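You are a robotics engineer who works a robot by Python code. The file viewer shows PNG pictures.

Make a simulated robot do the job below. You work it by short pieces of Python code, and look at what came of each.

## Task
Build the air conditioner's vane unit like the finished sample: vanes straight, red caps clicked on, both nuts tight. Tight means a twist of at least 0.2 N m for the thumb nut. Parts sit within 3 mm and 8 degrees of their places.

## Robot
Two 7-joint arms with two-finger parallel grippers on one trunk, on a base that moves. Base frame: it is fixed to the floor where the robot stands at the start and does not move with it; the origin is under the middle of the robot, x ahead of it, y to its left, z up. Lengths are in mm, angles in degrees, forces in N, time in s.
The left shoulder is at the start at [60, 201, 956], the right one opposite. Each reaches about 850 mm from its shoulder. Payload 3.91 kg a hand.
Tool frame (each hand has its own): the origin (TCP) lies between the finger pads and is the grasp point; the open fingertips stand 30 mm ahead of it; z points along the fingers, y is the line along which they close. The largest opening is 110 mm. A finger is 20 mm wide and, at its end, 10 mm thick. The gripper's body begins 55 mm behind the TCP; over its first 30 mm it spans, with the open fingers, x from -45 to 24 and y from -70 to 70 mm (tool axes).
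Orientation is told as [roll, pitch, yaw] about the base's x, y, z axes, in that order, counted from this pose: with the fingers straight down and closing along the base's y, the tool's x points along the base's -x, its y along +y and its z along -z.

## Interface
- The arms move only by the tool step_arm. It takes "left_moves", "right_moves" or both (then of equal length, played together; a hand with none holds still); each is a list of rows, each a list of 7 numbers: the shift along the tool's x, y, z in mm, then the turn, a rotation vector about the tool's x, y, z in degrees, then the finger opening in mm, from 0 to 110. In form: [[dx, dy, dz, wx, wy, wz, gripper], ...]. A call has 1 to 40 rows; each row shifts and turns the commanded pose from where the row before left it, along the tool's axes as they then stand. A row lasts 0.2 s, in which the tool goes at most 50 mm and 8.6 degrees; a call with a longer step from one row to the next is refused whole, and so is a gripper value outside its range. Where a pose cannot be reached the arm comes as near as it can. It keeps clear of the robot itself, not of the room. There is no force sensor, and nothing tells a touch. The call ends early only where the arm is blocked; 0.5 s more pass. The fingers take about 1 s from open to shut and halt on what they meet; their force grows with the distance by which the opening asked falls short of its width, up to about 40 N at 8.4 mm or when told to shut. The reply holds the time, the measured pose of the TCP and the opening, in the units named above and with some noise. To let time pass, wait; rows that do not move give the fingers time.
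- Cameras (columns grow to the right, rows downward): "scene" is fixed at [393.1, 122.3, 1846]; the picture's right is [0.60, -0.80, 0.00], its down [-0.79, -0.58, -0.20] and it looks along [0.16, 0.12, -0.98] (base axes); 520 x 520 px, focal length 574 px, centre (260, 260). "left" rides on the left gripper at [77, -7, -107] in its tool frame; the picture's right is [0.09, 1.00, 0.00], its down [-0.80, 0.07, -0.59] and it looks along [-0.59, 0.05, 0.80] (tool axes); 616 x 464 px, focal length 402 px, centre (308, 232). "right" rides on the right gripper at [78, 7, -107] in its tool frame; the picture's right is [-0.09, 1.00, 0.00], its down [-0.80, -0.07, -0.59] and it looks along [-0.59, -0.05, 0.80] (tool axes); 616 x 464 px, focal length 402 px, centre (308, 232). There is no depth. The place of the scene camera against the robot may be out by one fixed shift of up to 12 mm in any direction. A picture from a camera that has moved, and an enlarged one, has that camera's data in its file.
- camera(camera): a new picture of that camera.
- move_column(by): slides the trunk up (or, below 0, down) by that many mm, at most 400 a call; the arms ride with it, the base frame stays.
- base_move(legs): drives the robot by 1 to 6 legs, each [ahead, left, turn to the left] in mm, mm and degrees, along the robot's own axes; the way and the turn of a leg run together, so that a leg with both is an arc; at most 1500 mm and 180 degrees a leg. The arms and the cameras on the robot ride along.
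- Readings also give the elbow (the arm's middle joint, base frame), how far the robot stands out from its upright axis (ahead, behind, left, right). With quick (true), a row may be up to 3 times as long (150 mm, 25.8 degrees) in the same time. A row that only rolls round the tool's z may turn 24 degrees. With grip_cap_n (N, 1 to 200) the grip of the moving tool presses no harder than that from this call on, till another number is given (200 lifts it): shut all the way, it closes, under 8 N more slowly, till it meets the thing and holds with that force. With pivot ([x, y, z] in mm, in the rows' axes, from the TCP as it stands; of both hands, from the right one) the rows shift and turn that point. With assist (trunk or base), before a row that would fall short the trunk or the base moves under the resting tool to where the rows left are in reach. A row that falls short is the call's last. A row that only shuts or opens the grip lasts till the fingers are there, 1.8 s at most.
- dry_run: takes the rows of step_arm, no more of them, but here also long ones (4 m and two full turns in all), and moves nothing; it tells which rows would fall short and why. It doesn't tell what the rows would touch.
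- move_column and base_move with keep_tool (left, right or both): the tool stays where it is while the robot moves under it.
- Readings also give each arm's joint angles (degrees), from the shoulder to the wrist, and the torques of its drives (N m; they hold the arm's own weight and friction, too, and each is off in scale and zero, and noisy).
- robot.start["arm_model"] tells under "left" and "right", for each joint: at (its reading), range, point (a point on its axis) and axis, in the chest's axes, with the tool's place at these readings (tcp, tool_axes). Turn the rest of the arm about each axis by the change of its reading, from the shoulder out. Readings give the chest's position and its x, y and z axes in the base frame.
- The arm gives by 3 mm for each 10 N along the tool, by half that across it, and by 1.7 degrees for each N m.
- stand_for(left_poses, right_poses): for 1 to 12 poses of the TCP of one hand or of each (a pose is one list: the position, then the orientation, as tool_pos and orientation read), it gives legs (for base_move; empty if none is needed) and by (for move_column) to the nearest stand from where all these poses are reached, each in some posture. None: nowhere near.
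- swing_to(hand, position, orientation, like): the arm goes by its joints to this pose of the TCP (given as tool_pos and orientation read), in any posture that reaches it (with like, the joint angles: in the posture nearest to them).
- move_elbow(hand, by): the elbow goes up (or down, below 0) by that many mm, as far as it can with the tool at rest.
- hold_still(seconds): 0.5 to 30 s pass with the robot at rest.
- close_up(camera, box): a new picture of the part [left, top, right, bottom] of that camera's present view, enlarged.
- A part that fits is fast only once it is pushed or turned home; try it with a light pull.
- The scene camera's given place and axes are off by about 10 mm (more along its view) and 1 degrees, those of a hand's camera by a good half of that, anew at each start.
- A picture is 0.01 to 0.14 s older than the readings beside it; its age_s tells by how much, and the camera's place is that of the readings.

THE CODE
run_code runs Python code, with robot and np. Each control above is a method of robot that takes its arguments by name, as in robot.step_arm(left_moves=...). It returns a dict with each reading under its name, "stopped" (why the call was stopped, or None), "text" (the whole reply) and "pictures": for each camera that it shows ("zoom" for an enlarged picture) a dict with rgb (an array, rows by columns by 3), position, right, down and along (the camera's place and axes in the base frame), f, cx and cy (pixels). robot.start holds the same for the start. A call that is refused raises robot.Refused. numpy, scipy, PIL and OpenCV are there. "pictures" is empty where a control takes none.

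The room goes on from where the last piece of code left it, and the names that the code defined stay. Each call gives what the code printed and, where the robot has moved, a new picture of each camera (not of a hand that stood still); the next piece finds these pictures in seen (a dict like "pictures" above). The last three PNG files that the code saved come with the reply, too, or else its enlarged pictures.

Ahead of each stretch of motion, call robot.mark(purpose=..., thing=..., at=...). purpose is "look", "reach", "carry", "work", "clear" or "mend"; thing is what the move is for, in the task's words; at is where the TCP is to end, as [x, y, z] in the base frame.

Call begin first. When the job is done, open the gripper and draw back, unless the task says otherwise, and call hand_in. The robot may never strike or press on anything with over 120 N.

Request:
begin()

```text
The code runs in /workdir/runs/start0.
time: 0.0
left_tool_pos: [418.9, 152.3, 1076.8]
left_orientation: [0.0, -0.1, -0.1]
left_finger_gap: 110.2
left_joint angles: [-24.4, 13.9, -0.6, 83.0, -18.1, 91.3, 24.7]
left_joint torques: [-2.83, -6.52, 1.9, -5.93, 0.09, -0.04, -0.06]
left_elbow: [133.4, 283.0, 1275.4]
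right_tool_pos: [359.3, -113.6, 1077.7]
right_orientation: [0.0, 0.1, 0.0]
right_finger_gap: 110.2
right_joint angles: [-26.2, 8.3, 7.8, 92.2, -17.6, 91.1, 35.5]
right_joint torques: [-2.16, -4.52, 1.97, -4.68, -0.07, 0.03, 0.05]
right_elbow: [102.9, -297.1, 1276.8]
trunk travel left (down, up): [-400.0, 190.0]
robot x, y, heading: [-1.0, -4.1, -0.0]
stands out: [468.0, 287.0, 356.0, 371.0]
chest position: [1.3, -0.3, 955.1]
chest axes: [[1.0, 0.0, -0.0014], [0.0, 1.0, 0.0], [0.0014, 0.0, 1.0]]
at 0 s; pictures: scene, right, left
```

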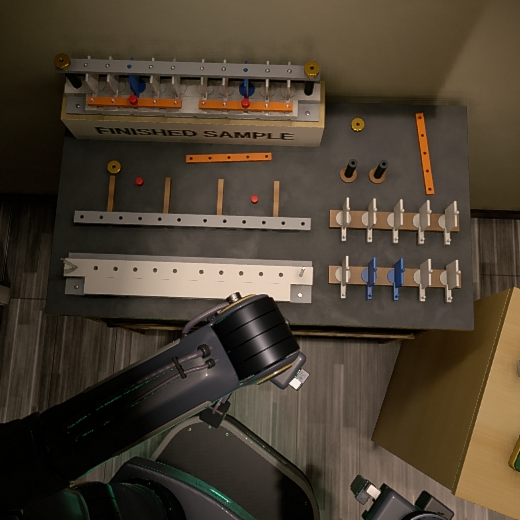

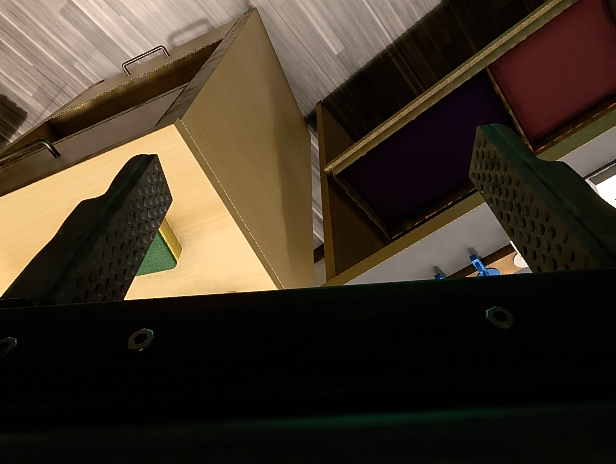

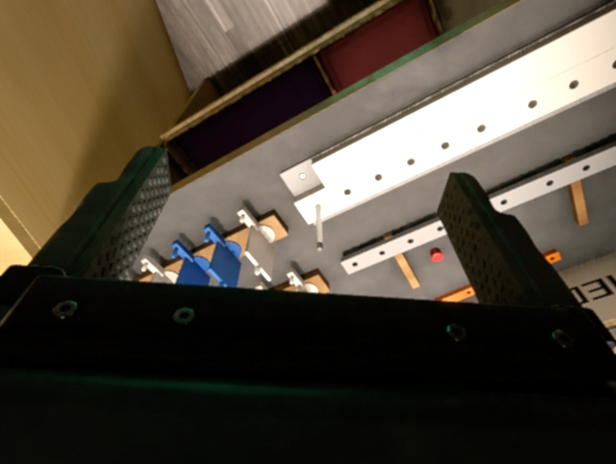

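```python
from PIL import Image
import os, json
print(os.getcwd())
print(robot.start.keys())
print(robot.start['arm_model'])
for k,v in robot.start['pictures'].items():
    print(k,{a:b for a,b in v.items() if a!='rgb'})
def zoom(cam,box,name):
    r=robot.close_up(camera=cam,box=box)
    p=r['pictures']['zoom']
    Image.fromarray(p['rgb']).save(name)
    return p
z1=zoom('scene',[50,40,200,160],'z1.png')
z2=zoom('scene',[185,40,335,160],'z2.png')
z3=zoom('scene',[320,180,470,320],'z3.png')
print({a:b for a,b in z1.items() if a!='rgb'}, z1['rgb'].shape)
```

```text
/workdir/runs/start0
dict_keys(['stopped', 'text', 'time', 'left_tool_pos', 'left_orientation', 'left_finger_gap', 'left_joint angles', 'left_joint torques', 'left_elbow', 'right_tool_pos', 'right_orientation', 'right_finger_gap', 'right_joint angles', 'right_joint torques', 'right_elbow', 'trunk travel left (down, up)', 'robot x, y, heading', 'stands out', 'chest position', 'chest axes', 'pictures', 'arm_model'])
{'left': {'at': [-24.38, 13.88, -0.59, 83.03, -18.15, 91.33, 24.65], 'range': [[-129.0, 129.0], [-84.0, 118.0], [-147.0, 147.0], [2.0, 152.0], [-164.0, 164.0], [-115.0, 115.0], [-172.0, 172.0]], 'point': [[58.9, 146.2, -150.9], [58.7, 201.4, 0.3], [80.7, 225.7, 96.3], [132.1, 282.4, 320.1], [222.8, 240.8, 322.7], [415.5, 152.2, 328.1], [415.7, 152.2, 258.1]], 'axis': [[-0.0013, 0.3429, 0.9394], [0.4133, 0.8556, -0.3117], [-0.2172, -0.2398, -0.9462], [0.4041, 0.8603, -0.3108], [-0.9084, 0.4174, -0.0256], [0.4175, 0.9087, 0.0006], [-0.0024, 0.0005, 1.0]], 'slides': [False, False, False, False, False, False, False], 'tcp': [416.0, 152.1, 123.1], 'tool_axes': [[-1.0, 0.0005, -0.0024], [0.0005, 1.0, -0.0005], [0.0024, -0.0005, -1.0]]}, 'right': {'at': [-26.25, 8.29, 7.77, 92.16, -17.63, 91.13, 35.48], 'range':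 [[-129.0, 129.0], [-84.0, 118.0], [-147.0, 147.0], [2.0, 152.0], [-164.0, 164.0], [-115.0, 115.0], [-172.0, 172.0]], 'point': [[58.9, -146.3, -150.9], [58.7, -201.4, 0.3], [71.7, -229.8, 96.8], [102.0, -295.9, 321.9], [183.2, -238.0, 324.1], [356.0, -114.8, 328.6], [356.1, -114.8, 258.6]], 'axis': [[0.0013, 0.3429, -0.9394], [-0.4427, 0.8425, 0.307], [0.128, -0.2794, 0.9516], [-0.5586, 0.7725, 0.302], [0.8141, 0.5803, 0.0212], [-0.5805, 0.8143, -0.0008], [0.0017, 0.0002, -1.0]], 'slides': [False, False, False, False, False, False, False], 'tcp': [356.3, -114.8, 123.6], 'tool_axes': [[-1.0, -0.0001, -0.0017], [-0.0001, 1.0, 0.0002], [0.0017, 0.0002, -1.0]]}}
scene {'position': array([ 393.1,  122.3, 1846. ]), 'right': array([ 0.5954, -0.8034,  0.    ]), 'down': array([-0.7875, -0.5836, -0.1982]), 'along': array([ 0.1592,  0.118 , -0.9802]), 'f': 573.6, 'cx': 260.0, 'cy': 260.0, 'age_s': 0.067}
right {'position': array([ 280.6, -108. , 1185.1]), 'right': array([8.87e-02, 9.96e-01, 2.00e-04]), 'down': array([ 0.8025, -0.0715,  0.5923]), 'along': array([ 0.59  , -0.0523, -0.8057]), 'f': 402.1, 'cx': 308.0, 'cy': 232.0, 'age_s': 0.022}
left {'position': array([ 341.2,  145.6, 1184.2]), 'right': array([-8.740e-02,  9.962e-01, -4.000e-04]), 'down': array([0.8016, 0.0706, 0.5937]), 'along': array([ 0.5915,  0.0516, -0.8047]), 'f': 402.1, 'cx': 308.0, 'cy': 232.0, 'age_s': 0.029}
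{'position': array([ 393.1,  122.3, 1846. ]), 'right': array([ 0.5954, -0.8034,  0.    ]), 'down': array([-0.7875, -0.5836, -0.1982]), 'along': array([ 0.1592,  0.118 , -0.9802]), 'f': 1988.4, 'cx': 728.0, 'cy': 814.7, 'age_s': 0.067} (520, 520, 3)
at 0 s; pictures: z1.png, z2.png, z3.png
```

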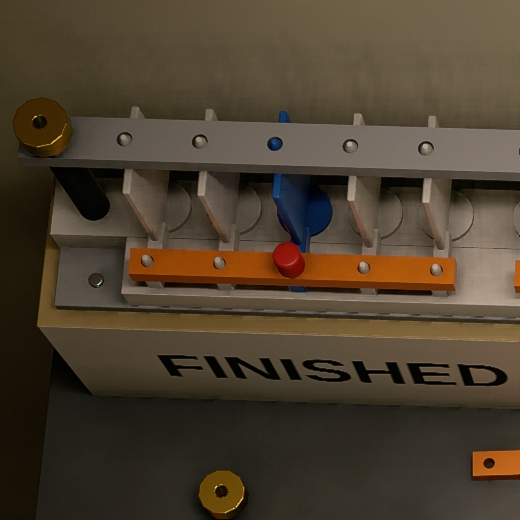

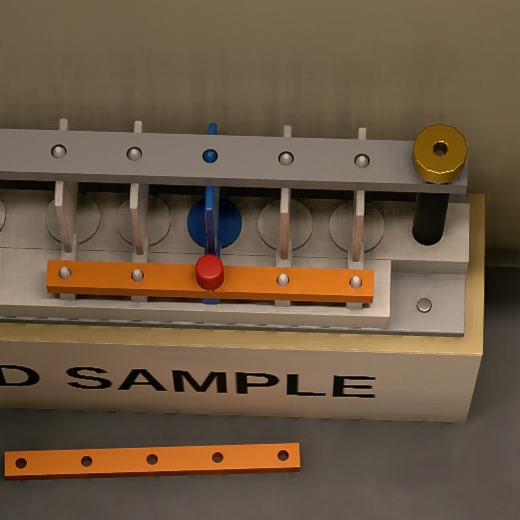

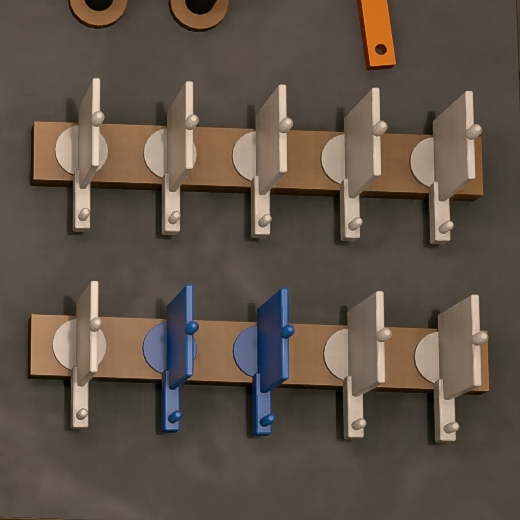

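```python
z4=zoom('scene',[50,150,200,310],'z4.png')
z5=zoom('scene',[180,150,330,310],'z5.png')
z6=zoom('scene',[325,100,445,210],'z6.png')
```

```text
at 0 s; pictures: z4.png, z5.png, z6.png
```

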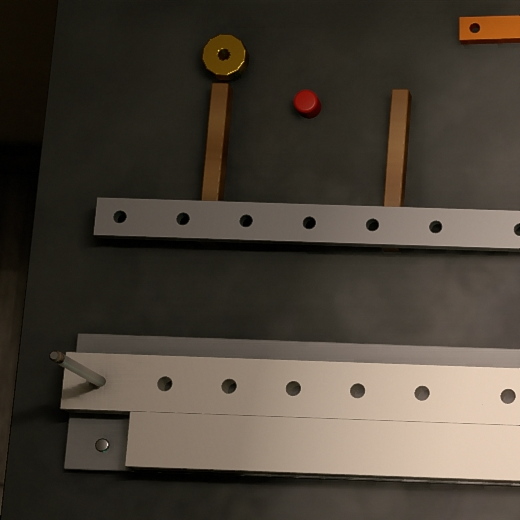

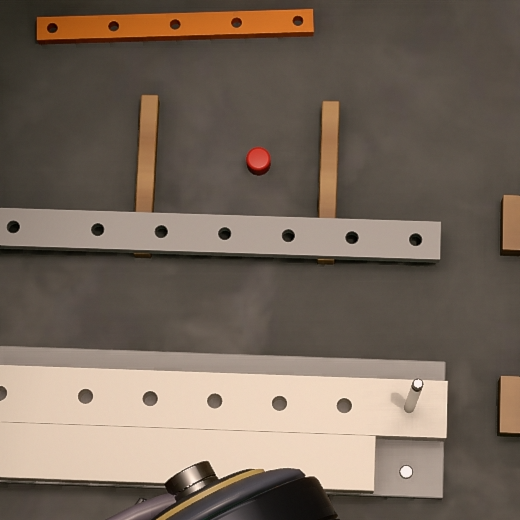

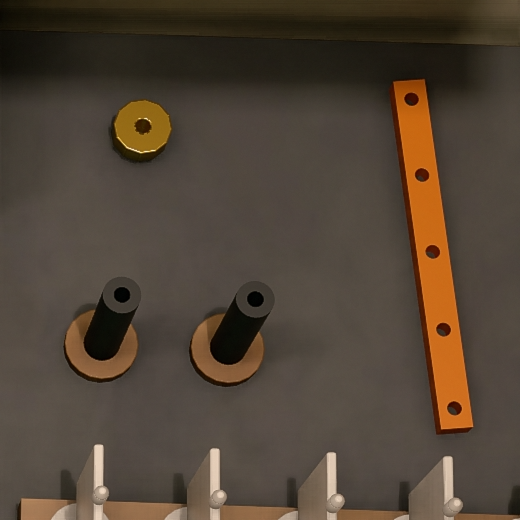

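```python
import cv2
def mosaic(cam,box,k=6):
    # high-res mosaic of the present view; returns picture dict with pinhole data
    W,H=(520,520) if cam=='scene' else (616,464)
    x0,y0,x1,y1=box
    ow,oh=int((x1-x0)*k),int((y1-y0)*k)
    out=np.zeros((oh,ow,3),np.float32); wt=np.zeros((oh,ow),np.float32)
    bw,bh=W/k,H/k
    f0=573.6 if cam=='scene' else 402.1
    c0=(260,260) if cam=='scene' else (308,232)
    F=f0*k; CX=(c0[0]-x0)*k; CY=(c0[1]-y0)*k
    bwi,bhi=int(np.ceil(bw)),int(np.ceil(bh))
    xs=list(range(x0,x1,bwi-4)); ys=list(range(y0,y1,bhi-4))
    for yy in ys:
        for xx in xs:
            a=min(xx,W-bwi); b=min(yy,H-bhi)
            p=robot.close_up(camera=cam,box=[a,b,a+bwi,b+bhi])['pictures']['zoom']
            s=F/p['f']
            M=np.array([[s,0,CX-s*p['cx']+0.5*s-0.5],[0,s,CY-s*p['cy']+0.5*s-0.5]])
            im=cv2.warpAffine(p['rgb'].astype(np.float32),M,(ow,oh),flags=cv2.INTER_LINEAR)
            m=cv2.warpAffine(np.ones(p['rgb'].shape[:2],np.float32),M,(ow,oh),flags=cv2.INTER_LINEAR)
            out+=im; wt+=m
    out=(out/np.maximum(wt,1e-3)[...,None]).clip(0,255).astype(np.uint8)
    d={a:b for a,b in p.items() if a!='rgb'}; d.update(rgb=out,f=F,cx=CX,cy=CY)
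    return d
import time
t=time.time()
S0=mosaic('scene',[40,40,480,335],6)
print(time.time()-t,S0['rgb'].shape)
Image.fromarray(S0['rgb']).save('S0.png')
L0=mosaic('left',[120,0,616,310],4)
Image.fromarray(L0['rgb']).save('L0.png')
print(time.time()-t)
```

```text
30.48383116722107 (1770, 2640, 3)
49.16873574256897
at 0 s; pictures: L0.png
```

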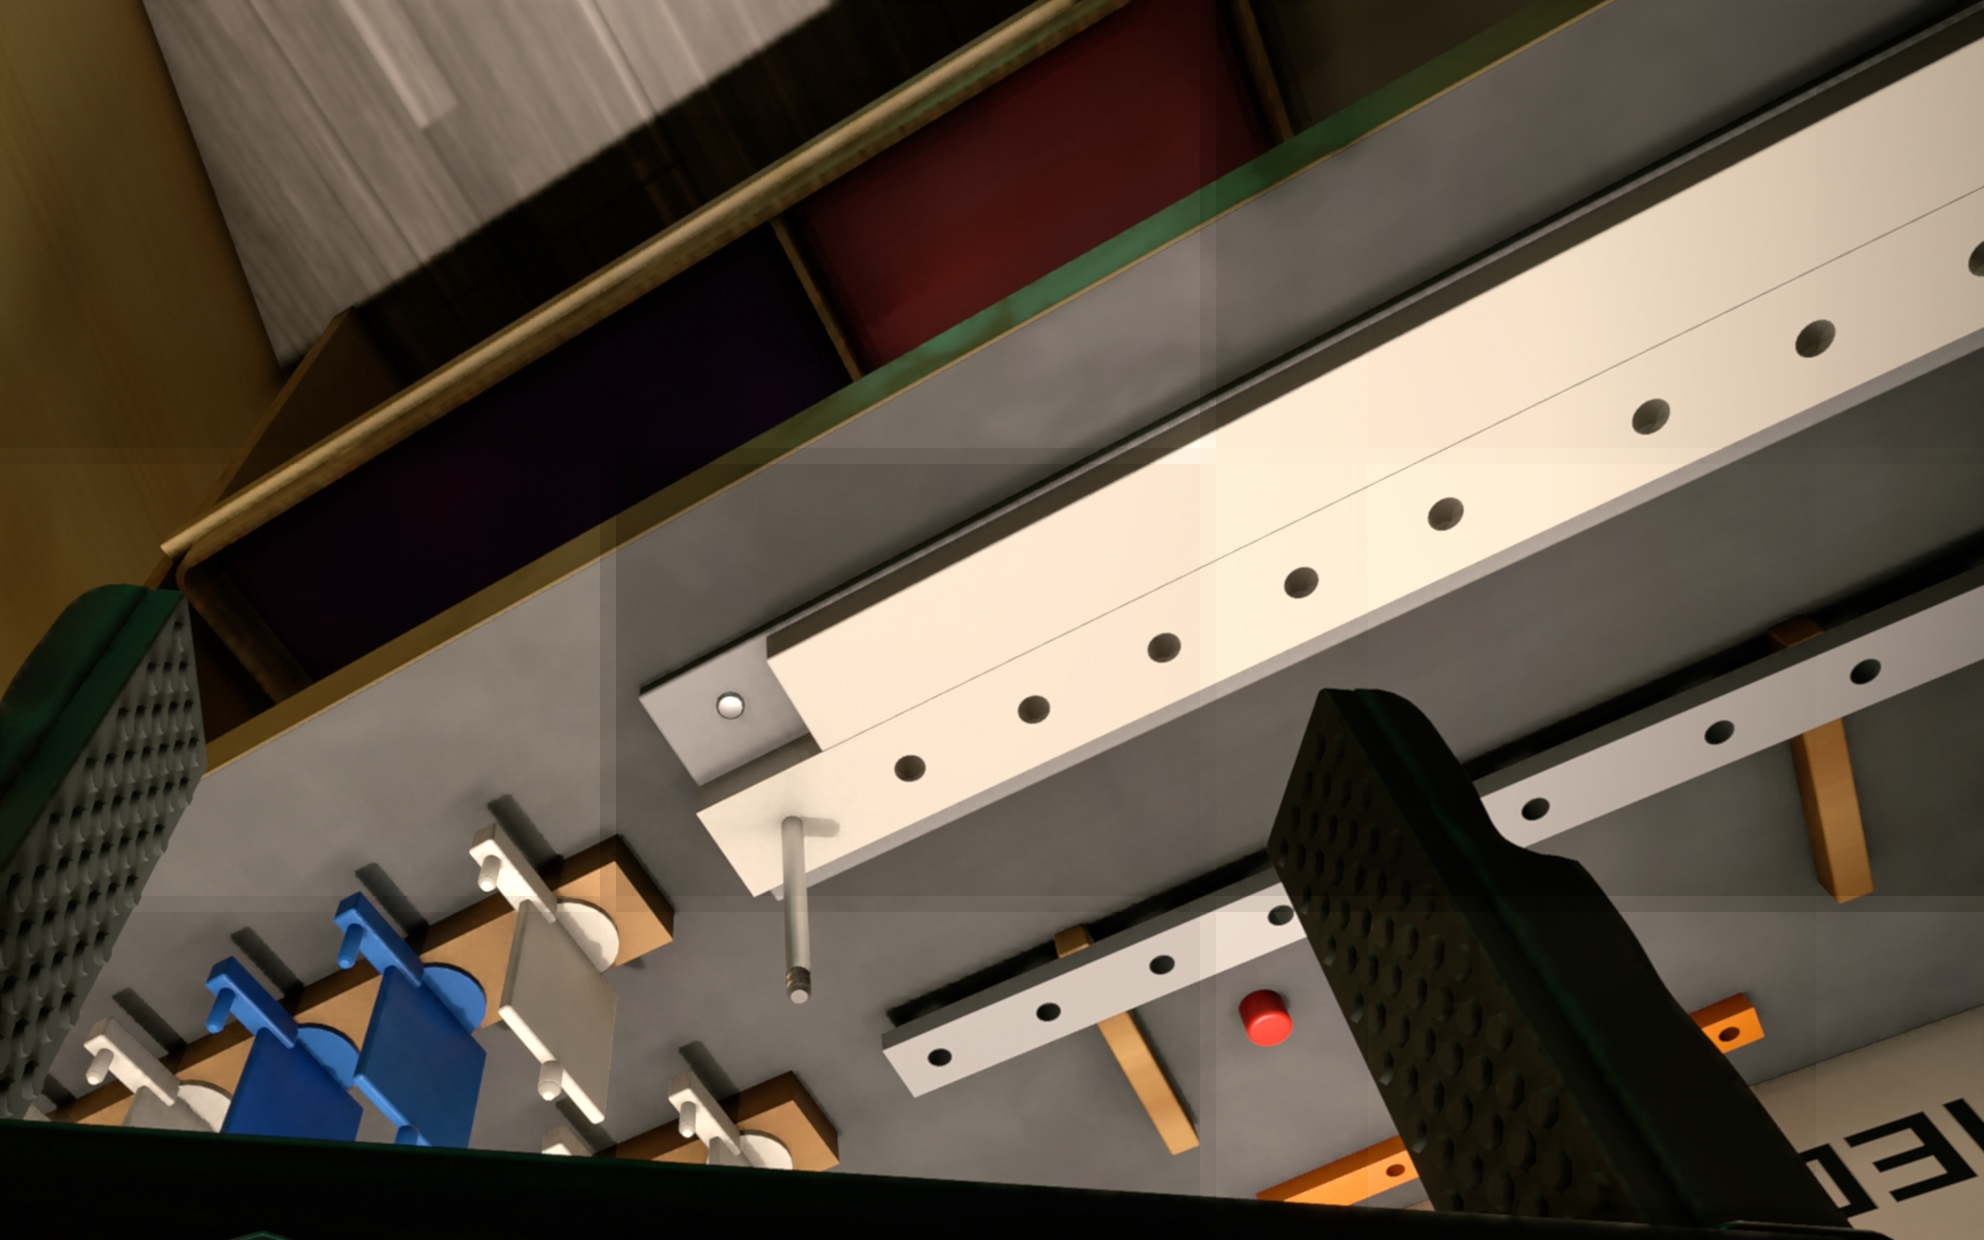

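View /workdir/runs/start0/S0.png

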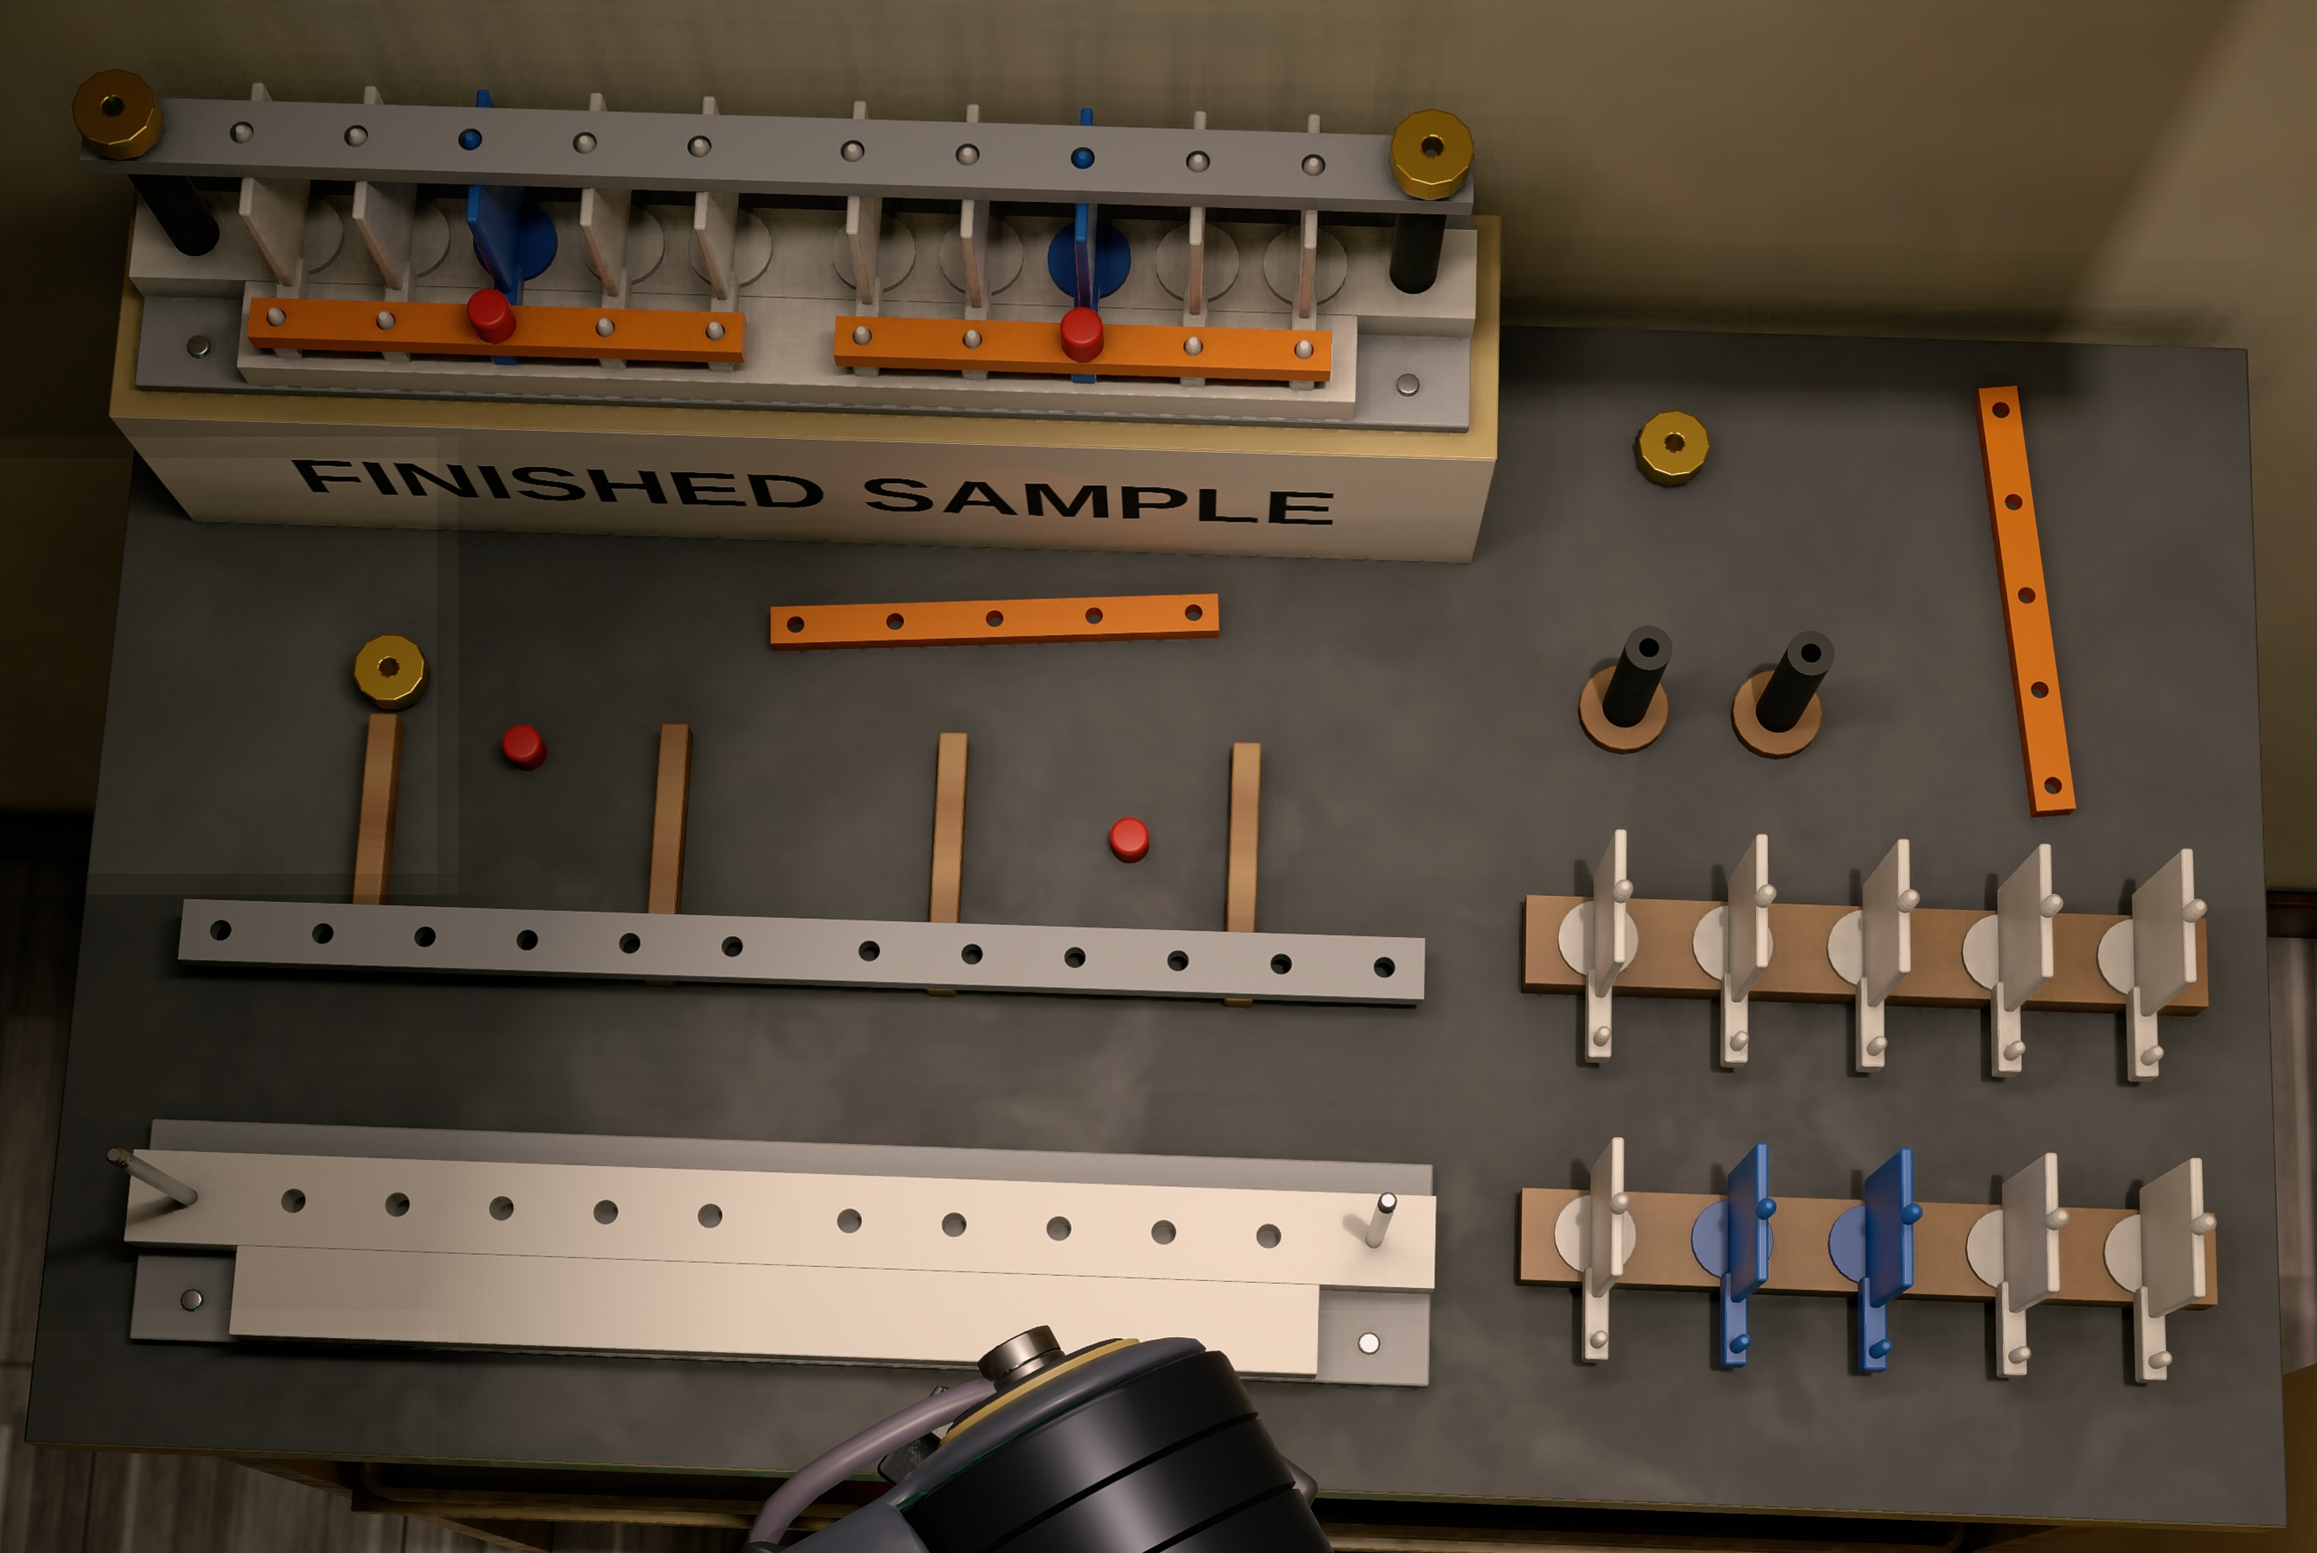

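```python
np.set_printoptions(precision=1,suppress=True,linewidth=160)
def ray(p,uv):
    d=p['along']+p['right']*(uv[0]-p['cx'])/p['f']+p['down']*(uv[1]-p['cy'])/p['f']
    return np.array(p['position'],float),d/np.linalg.norm(d)
def proj(p,X):
    X=np.asarray(X,float); v=X-p['position']
    z=v@p['along']
    return np.stack([p['cx']+p['f']*(v@p['right'])/z,p['cy']+p['f']*(v@p['down'])/z],-1)
def tri(rs):
    A=np.zeros((3,3));b=np.zeros(3)
    for o,d in rs:
        M=np.eye(3)-np.outer(d,d);A+=M;b+=M@o
    X=np.linalg.solve(A,b)
    return X,[np.linalg.norm(np.cross(X-o,d)) for o,d in rs]
def onz(p,uv,z):
    o,d=ray(p,uv); return o+d*(z-o[2])/d[2]
k=2640/2339
C={'h10':((1280.5,1248),(910,768)),'h9':((1174.5,1244.5),(1034,709)),'h8':((1069,1240.5),(1164,647)),'h7':((963,1236.5),(1301,582)),'h6':((857,1232.5),(1446,513)),'h5':((716.5,1227.5),(1651,416)),'h4':((611,1224),(1815,338)),
'studtop':((1401,1212),(799,996)),'bolt':((1382,1356),(731,706)),'platecorner':((1442,1398),(640,695)),
'rail12':((1397.5,977),(939,1057)),'rail11':((1293,973.5),(1048,1012)),'rail10':((1189,970),(1162,964)),'rail7':((877,960),(1535,808)),'rail6':((739,955.5),(1719,732)),
'cap':((1140,846),(1267,1027)),'vtip':((1635,1213),(549,1092)),'crank':((1615,1351),(487,884)),'crankb':((1759,1356),(344,963)),'rack':((1536,1200),(672,939)),
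'link1':((803,630),(1729,1034)),'link5':((1205,618),(1395,1170)),'stick':((1272,750),(1173,1154))}
for n,(a,b) in C.items():
    X,e=tri([ray(S0,np.array(a)*k),ray(L0,b)])
    print(n,X,np.round(e,1))
```

```text
h10 [561.6 203.9 807. ] [3.9 3.9]
h9 [539.9 233.6 809.7] [3.8 3.8]
h8 [518.7 263.  811.9] [3.7 3.7]
h7 [497.5 292.2 814.3] [3.3 3.3]
h6 [476.7 321.4 816. ] [3. 3.]
h5 [449.3 360.2 817.7] [2.5 2.5]
h4 [428.9 389.4 818.1] [2.1 2.1]
studtop [582.3 174.1 882.8] [3.9 3.9]
bolt [555.3 154.4 790.4] [4.1 4.1]
platecorner [557.2 129.  783.9] [4.1 4.1]
rail12 [664.7 228.2 805.7] [4. 4.]
rail11 [643.1 258.1 807.1] [3.9 3.9]
rail10 [621.8 288.  807.8] [3.9 3.9]
rail7 [558.2 376.5 811.1] [3.2 3.2]
rail6 [530.3 415.6 812.5] [3. 3.]
cap [650.2 330.4 798.7] [3.6 3.6]
vtip [631.1 113.3 868.4] [3.9 3.9]
crank [600.3  90.8 818.9] [3.9 3.9]
crankb [627.2  50.9 823.9] [4. 4.]
rack [631.  142.9 798.1] [3.9 3.9]
link1 [642.8 477.7 796.5] [3.5 3.5]
link5 [725.4 380.  791.2] [22.2 22.2]
stick [708.1 314.6 797.2] [4.1 4.1]
at 0 s; pictures: none, as the robot has not moved
```

```python
Sb=mosaic('scene',[0,280,520,520],3)
Image.fromarray((255*(Sb['rgb']/255.)**0.6).astype(np.uint8)).save('Sb.png')
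R0=robot.camera(camera='right')
print(R0['text'])
for i in range(6):
    r=robot.camera(camera='left')
    p=r['pictures']['left']
    print(r.get('left_tool_pos'),r.get('left_orientation'),p['position'],[round(float(x),4) for x in p['along']],[round(float(x),4) for x in p['right']],r.get('time'))
```

```text
taken
None None [ 341.2  145.6 1184.2] [0.5915, 0.0516, -0.8047] [-0.0874, 0.9962, -0.0004] None
None None [ 341.2  145.6 1184.2] [0.5915, 0.0516, -0.8047] [-0.0874, 0.9962, -0.0004] None
None None [ 341.2  145.6 1184.2] [0.5915, 0.0516, -0.8047] [-0.0874, 0.9962, -0.0004] None
None None [ 341.2  145.6 1184.2] [0.5915, 0.0516, -0.8047] [-0.0874, 0.9962, -0.0004] None
None None [ 341.2  145.6 1184.2] [0.5915, 0.0516, -0.8047] [-0.0874, 0.9962, -0.0004] None
None None [ 341.2  145.6 1184.2] [0.5915, 0.0516, -0.8047] [-0.0874, 0.9962, -0.0004] None
at 0 s; pictures: Sb.png
```

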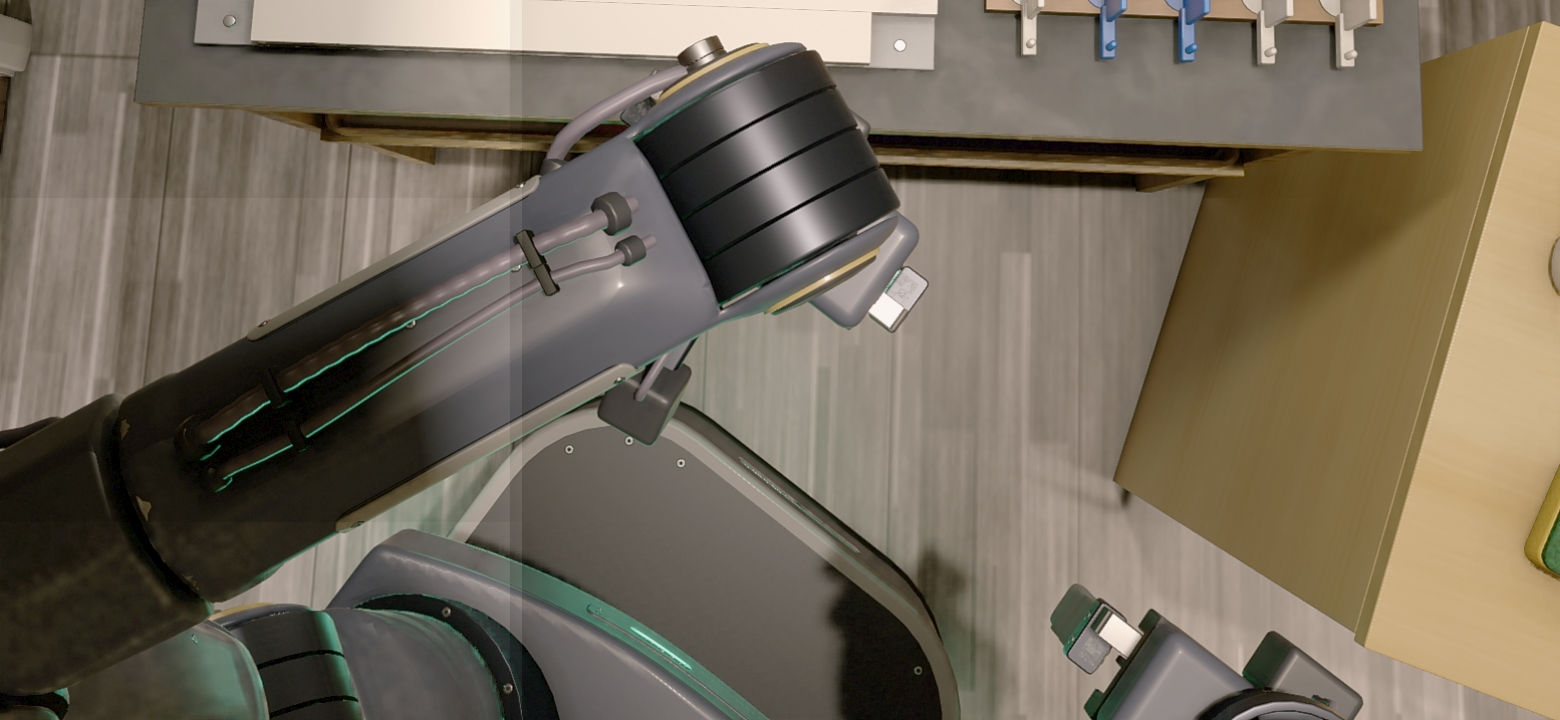

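```python
def sp(x,y): return np.array([x,y])*k
a=onz(S0,sp(296,1212),812); b=onz(S0,sp(1280.5,1248),812)
U=(b-a)/np.linalg.norm(b-a); V=np.array([-U[1],U[0],0]); print(U*1000,V*1000,np.degrees(np.arctan2(V[1],V[0])),np.linalg.norm(b-a))
def uv(X): X=np.asarray(X); return np.array([X@U,X@V,X[2]])
for z in (0,150,250,350):
    print(z,[onz(Sb,q,z)[:2] for q in [(700,408),(910,580),(520,445),(450,535),(958,700),(630,398)]])
print('cab',uv(onz(Sb,(1115,480),60)),uv(onz(Sb,(1205,185),60)),uv(onz(Sb,(1365,645),780)),uv(onz(Sb,(1545,22),780)))
for n,q in dict(FL=(137,103),FR=(1422,150)).items(): print(n,uv(onz(Sb,q,790)))
for z in (0,500,600,700): print('bar',z,uv(onz(Sb,(1245,175),z)),uv(onz(Sb,(322,135),z)),'leg',uv(onz(Sb,(1140,190),z)))
pts=dict(h1=(296,1212,812),h10=(1280.5,1248,812),st1=(193,1210,812),st2=(1387,1253,812),A1=(1609,1247,812),A5=(2165,1265,812),B1=(1613,947,812),B5=(2159,965,812),sp1=(1640,715,797),sp2=(1794,720,797),nut2=(1690,450,805),nut1=(393,674,805),
 l1a=(803,630,798),l1b=(1205,618,798),l2a=(2020,413,798),l2b=(2072,793,798),cap1=(526,750,806),cap2=(1140,846,806),r1=(222,939,808),r12=(1397.5,977,808),pedL=(195,525,790),pedR=(1485,567,790),tabBR=(2268,352,790),tabB=(1520,330,790))
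for n,(x,y,z) in pts.items(): print(n,uv(onz(S0,sp(x,y),z)))
for z in (870,880,890,900): print(z,uv(onz(S0,sp(1510,463),z)),uv(onz(S0,sp(111,420),z)))
print('wrist width',[onz(Sb,q,1283) for q in [(820,55),(900,210),(700,40),(830,295),(905,250)]])
```

```text
[ 565.2 -825.     0. ] [825.  565.2   0. ] 34.41604248816747 339.76993631536516
0 [array([245.6, 116.3]), array([ 237.7, -157.5]), array([105.3, 243.4]), array([ -7., 246.]), array([ 173.5, -263. ]), array([210.3, 180.7])]
150 [array([257.5, 116.8]), array([ 250.3, -134.8]), array([128.7, 233.6]), array([ 25.6, 236. ]), array([ 191.3, -231.7]), array([225.1, 176. ])]
250 [array([265.5, 117.1]), array([ 258.8, -119.6]), array([144.3, 227. ]), array([ 47.2, 229.3]), array([ 203.2, -210.8]), array([235. , 172.8])]
350 [array([273.5, 117.4]), array([ 267.2, -104.5]), array([159.9, 220.4]), array([ 68.9, 222.6]), array([ 215.1, -189.9]), array([244.9, 169.7])]
cab [461.5 218.4  60. ] [554.5 513.4  60. ] [470.  201.9 780. ] [593.7 574.2 780. ]
FL [-277.6  490.   790. ]
FR [510.2 490.5 790. ]
bar 0 [611.8 529.6   0. ] [-374.4  535.5    0. ] leg [500.  509.6   0. ]
bar 500 [478.9 492.7 500. ] [-240.1  497.   500. ] leg [397.4 478.1 500. ]
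bar 600 [452.3 485.3 600. ] [-213.3  489.3  600. ] leg [376.9 471.8 600. ]
bar 700 [425.8 477.9 700. ] [-186.4  481.6  700. ] leg [356.4 465.5 700. ]
h1 [-187.1  576.2  812. ]
h10 [152.7 576.2 812. ]
st1 [-222.6  575.6  812. ]
st2 [189.4 575.8 812. ]
A1 [265.7 580.7 812. ]
A5 [456.7 581.5 812. ]
B1 [266.2 687.7 812. ]
B5 [457.6 688.3 812. ]
sp1 [277.3 779.3 797. ]
sp2 [333.  779.5 797. ]
nut2 [293.7 879.1 805. ]
nut1 [-172.7  775.3  805. ]
l1a [-27.2 800.2 798. ]
l1b [118.7 810.3 798. ]
l2a [416.6 901.5 798. ]
l2b [432.6 755.2 798. ]
cap1 [-122.4  748.1  806. ]
cap2 [ 98.6 720.4 806. ]
r1 [-223.5  673.6  808. ]
r12 [191.1 675.1 808. ]
pedL [-255.1  835.9  790. ]
pedR [221.  837.1 790. ]
tabBR [511.9 933.3 790. ]
tabB [232.5 931.9 790. ]
870 [221.4 841.7 870. ] [-259.3  839.7  870. ]
880 [220.3 837.1 880. ] [-255.4  835.1  880. ]
890 [219.3 832.5 890. ] [-251.5  830.5  890. ]
900 [218.3 827.9 900. ] [-247.6  826.   900. ]
wrist width [array([ 461.3,  156.5, 1283. ]), array([ 436.1,  105.8, 1283. ]), array([ 441.8,  191.2, 1283. ]), array([ 400.8,  108.1, 1283. ]), array([ 426.7,   97.1, 1283. ])]
at 0 s; pictures: none, as the robot has not moved
```

```python
from scipy.spatial.transform import Rotation as Rot
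from scipy.optimize import least_squares
AM=robot.start['arm_model']['right']
def fk(q,AM=AM):
    R=np.eye(3);t=np.zeros(3);P=[]
    for i in range(7):
        a=np.array(AM['axis'][i]);a=a/np.linalg.norm(a);p=np.array(AM['point'][i])
        P.append(R@p+t)
        Ri=Rot.from_rotvec(a*np.radians(q[i]-AM['at'][i])).as_matrix()
        t=R@(p-Ri@p)+t;R=R@Ri
    return R@np.array(AM['tcp'])+t,R@np.array(AM['tool_axes']).T,np.array(P)
RD=np.array([[-1,0,0],[0,1,0],[0,0,-1.]])
def Rrpy(o): return Rot.from_euler('xyz',o,degrees=True).as_matrix()@RD
def rpy(R): return Rot.from_matrix(R@RD.T).as_euler('xyz',degrees=True)
lo,hi=np.array(AM['range']).T
def ik(pos,R,stand,q0,cz=955.):
    x,y,h=stand;Rb=Rot.from_euler('z',h,degrees=True).as_matrix()
    p=Rb.T@(np.array(pos)-[x,y,cz]);Rr=Rb.T@R
    def f(q):
        a,b,_=fk(q);return np.r_[a-p,Rot.from_matrix(b@Rr.T).as_rotvec()*300,(q-q0)*0.003,(q[2])*0.01]
    s=least_squares(f,np.clip(q0,lo+1,hi-1),bounds=(lo,hi))
    P=fk(s.x)[2]@Rb.T+[x,y,cz]
    return s.x,np.linalg.norm(s.fun[:6]),P
def W(u,v,z): return U*u+V*v+np.array([0,0,z])
H=np.degrees(np.arctan2(V[1],V[0]))
c=W(50,125,0); stand=(c[0],c[1],H+45); print(stand)
for n,p,o in [('A1',(266,581,870),0),('A5',(457,581,870),0),('A5up',(457,581,980),0),('B5',(457,688,870),0),('h1',(-187,576,870),0),('h10',(153,576,870),0),('h10up',(153,576,990),0),('nut2',(294,879,820),0),('l2',(425,828,820),0),('nut1',(-173,775,820),0),('l1',(46,805,820),90),('l1',(46,805,820),-90),('L2',(80,540,850),90),('L2',(80,540,850),-90),('rail',(-17,675,830),90),('rail',(-17,675,830),-90),('st2',(189,576,920),0),('st1',(-222,576,920),0)]:
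    q,e,P=ik(W(*p),Rrpy([0,0,H+o]),stand,np.array(AM['at']))
    print(n,o,q,round(e,1),'elbow',uv(P[3]))
# finger outline from the left picture, on plane x=+10
def cam2tool(p,Rt,pt,px,x=10):
    o,d=ray(p,px);o=Rt.T@(o-pt);d=Rt.T@d
    return o+d*(x-o[0])/d[0]
Rt=Rrpy([0,-0.1,-0.1]);pt=np.array([418.2,152.6,1077.2])
for q in [(1322,690),(1385,690),(1430,720),(1500,835),(1578,862),(1660,1000),(1760,1095),(1850,1220),(1440,1205),(1268,848)]:
    print(q,cam2tool(L0,Rt,pt,q))
```

```text
(np.float64(131.37931021899848), np.float64(29.40198711618254), np.float64(79.41604248816748))
A1 0 [ 54.5  -7.   -7.5 121.5 -13.7  48.5  -9.5] 0.0 elbow [ 227.3  350.7 1281.9]
A5 0 [-42.2 -78.3 -50.4  98.1 -88.5 115.    6.4] 0.0 elbow [488.6 300.1 943.1]
A5up 0 [-36.5 -60.2 -47.9  87.6 -72.5 115.    3.5] 0.0 elbow [ 474.3  298.8 1053.1]
B5 0 [ 80.3  18.7  -3.5  79.1  -1.4  62.4 -38. ] 0.0 elbow [ 286.8  470.1 1219.5]
h1 0 [-12.5  33.6  -1.2  93.2 -22.2  59.4  68.9] 0.0 elbow [  63.5  479.3 1233.8]
h10 0 [ 31.2  -6.1  -4.7 126.7 -22.1  49.6  22.1] 0.0 elbow [ 242.2  355.9 1277.3]
h10up 0 [ 20.3 -17.1  -5.1 113.1 -20.2  76.   23.3] 0.0 elbow [ 272.6  297.9 1270.4]
nut2 0 [ 55.9  42.9  -0.6  48.9 -11.2  71.7  -9.2] 0.0 elbow [ 246.4  586.6 1122.8]
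l2 0 [ 70.8  40.6  -0.5  49.2  -6.5  71.3 -25. ] 0.0 elbow [ 300.1  560.3 1125.2]
nut1 0 [  6.8  52.8  -0.9  56.8 -20.6  69.1  44.9] 0.0 elbow [  32.7  568.7 1136.5]
l1 90 [ 29.9  35.5   1.4  76.2 -21.3  60.1 -64.5] 0.0 elbow [ 162.6  560.8 1180.4]
l1 -90 [ 26.3  35.6  -4.5  76.2 -17.3  59.4 113. ] 0.0 elbow [ 151.   557.9 1183.9]
L2 90 [ 15.5  -1.6  -3.1 132.8 -27.2  45.5 -44.9] 0.0 elbow [ 237.8  382.8 1273.5]
L2 -90 [ 16.   -1.6  -2.6 132.8 -27.2  45.5 135.1] 0.0 elbow [ 237.7  382.7 1273.5]
rail 90 [ 16.   24.6   0.8 101.8 -25.6  51.1 -44.6] 0.0 elbow [ 156.   504.6 1230.9]
rail -90 [ 11.6  24.6  -4.9 101.8 -22.6  50.3 133.1] 0.0 elbow [ 147.   499.7 1234.3]
st2 0 [ 34.  -13.8  -6.3 121.5 -19.3  60.4  12.6] 0.0 elbow [ 248.2  311.2 1279. ]
st1 0 [-16.4  35.   -0.9  82.5 -20.1  69.5  68.9] 0.0 elbow [  50.6  471.  1234.4]
(1322, 690) [10.  52.9 28.6]
(1385, 690) [10.  59.3 29.7]
(1430, 720) [10.  61.8 24.3]
(1500, 835) [10.  60.9  4.6]
(1578, 862) [10.  66.2  1.3]
(1660, 1000) [ 10.   64.6 -16.7]
(1760, 1095) [ 10.   66.9 -26.6]
(1850, 1220) [ 10.   66.7 -38. ]
(1440, 1205) [ 10.   40.4 -39. ]
(1268, 848) [10.  40.1 -0.1]
at 0 s; pictures: none, as the robot has not moved
```

```python
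th=np.radians(stand[2])
Vm=np.array([[np.sin(th),-(1-np.cos(th))],[1-np.cos(th),np.sin(th)]])/th
leg=np.linalg.solve(Vm,np.array(stand[:2])); print(leg)
Rb=Rot.from_euler('z',stand[2],degrees=True).as_matrix()
endp=Rb@np.array([359,-114,1077])+[stand[0],stand[1],0]
robot.mark(purpose='reach',thing='vanes (stand at the table)',at=[float(x) for x in endp])
r=robot.base_move(legs=[[float(leg[0]),float(leg[1]),float(stand[2])]])
print(r['text']); print(uv(r['right_tool_pos']))
```

```text
[130.  -66.5]
time: 3.8
left_tool_pos: [56.9, 467.6, 1078.5]
left_orientation: [-0.2, 0.0, 79.4]
left_finger_gap: 110.2
left_joint angles: [-24.4, 13.9, -0.6, 83.0, -18.1, 91.4, 24.6]
left_joint torques: [-3.08, -6.13, 1.37, -6.46, 0.08, -0.02, -0.05]
left_elbow: [-120.8, 211.5, 1275.5]
right_tool_pos: [308.7, 360.4, 1078.4]
right_orientation: [-0.1, 0.1, 79.6]
right_finger_gap: 110.2
right_joint angles: [-26.2, 8.3, 7.8, 92.1, -17.6, 91.2, 35.5]
right_joint torques: [-1.98, -4.12, 1.83, -4.86, -0.07, -0.08, -0.02]
right_elbow: [439.1, 74.4, 1278.3]
trunk travel left (down, up): [-400.0, 190.0]
robot x, y, heading: [133.6, 26.9, 79.5]
stands out: [468.0, 287.0, 356.0, 371.0]
chest position: [131.1, 29.1, 956.7]
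chest axes: [[0.1829, 0.9831, -0.0012], [-0.9831, 0.1829, -0.0001], [0.0001, 0.0012, 1.0]]
[-122.8  458.4 1078.4]
at 4 s; pictures: scene, right, left
```

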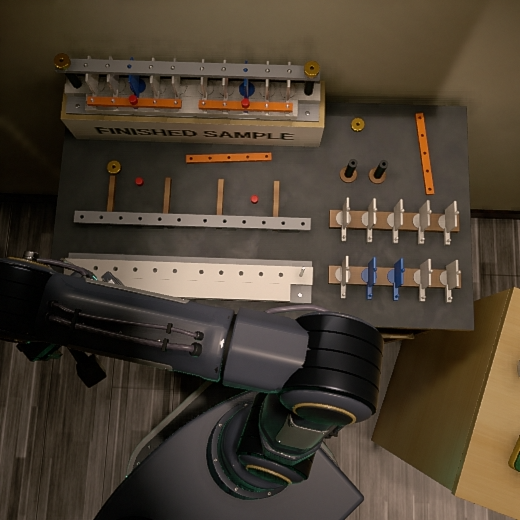

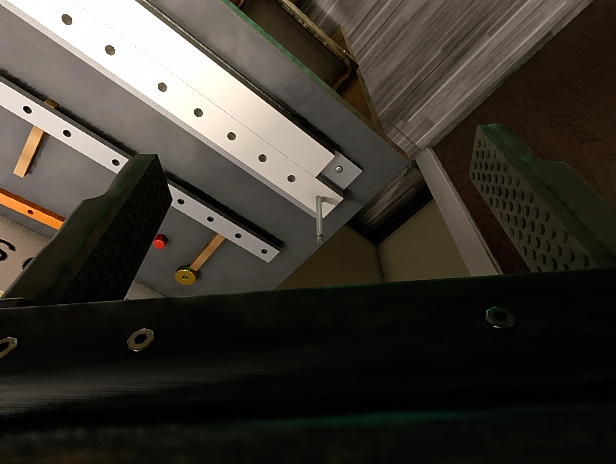

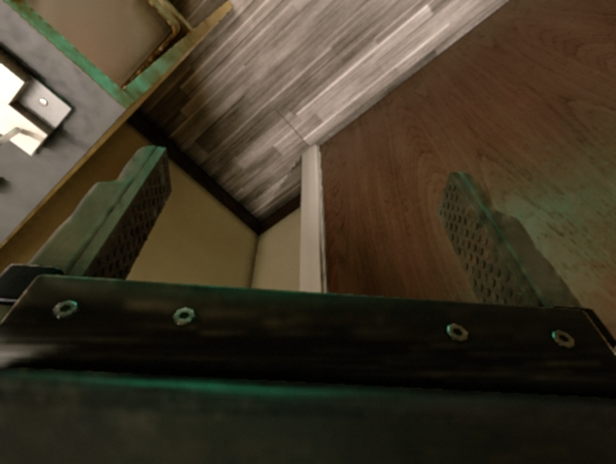

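```python
np.set_printoptions(precision=2,suppress=True,linewidth=160)
VIEWS={}
def addview(name,cam,p,r):
    p=dict(p);p['cam']=cam
    if cam!='scene':
        p['tp']=np.array(r[cam+'_tool_pos'],float);p['to']=np.array(r[cam+'_orientation'],float);p['gap']=r[cam+'_finger_gap']
    VIEWS[name]=p;return p
addview('S0','scene',S0,None);addview('L0','left',L0,robot.start)
R1=addview('R1','right',mosaic('right',[0,0,616,320],4),r)
def save(p,name,g=0.8,box=None,s=1):
    im=p['rgb'] if isinstance(p,dict) else p
    if box is not None: im=im[box[1]:box[3],box[0]:box[2]]
    im=(255*(im/255.)**g).astype(np.uint8)
    if s!=1: im=cv2.resize(im,None,fx=s,fy=s,interpolation=cv2.INTER_CUBIC if s>1 else cv2.INTER_AREA)
    Image.fromarray(im).save(name)
save(R1,'R1.png',0.6,box=(0,0,2300,1280))
def camT(p):
    Rc=np.stack([p['right'],p['down'],p['along']],1);u_,_,vt=np.linalg.svd(Rc);return u_@vt,np.array(p['position'],float)
for p in (R1,addview('R0','right',robot.start['pictures']['right'],robot.start)):
    Rc,pc=camT(p);Rt=Rrpy(p['to']);print(Rt.T@(pc-p['tp']),'\n',(Rt.T@Rc).T*1000)
print(r.keys())
```

```text
[  77.54    6.36 -107.08] 
 [[ -89.16  996.01   -2.58]
 [-800.98  -73.24 -594.19]
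 [-592.01  -50.91  804.32]]
[  78.89    5.6  -107.26] 
 [[ -88.65  996.06   -0.36]
 [-801.49  -71.55 -593.72]
 [-591.41  -52.34  804.67]]
dict_keys(['stopped', 'text', 'time', 'left_tool_pos', 'left_orientation', 'left_finger_gap', 'left_joint angles', 'left_joint torques', 'left_elbow', 'right_tool_pos', 'right_orientation', 'right_finger_gap', 'right_joint angles', 'right_joint torques', 'right_elbow', 'trunk travel left (down, up)', 'robot x, y, heading', 'stands out', 'chest position', 'chest axes', 'pictures'])
at 4 s; pictures: none, as the robot has not moved
```

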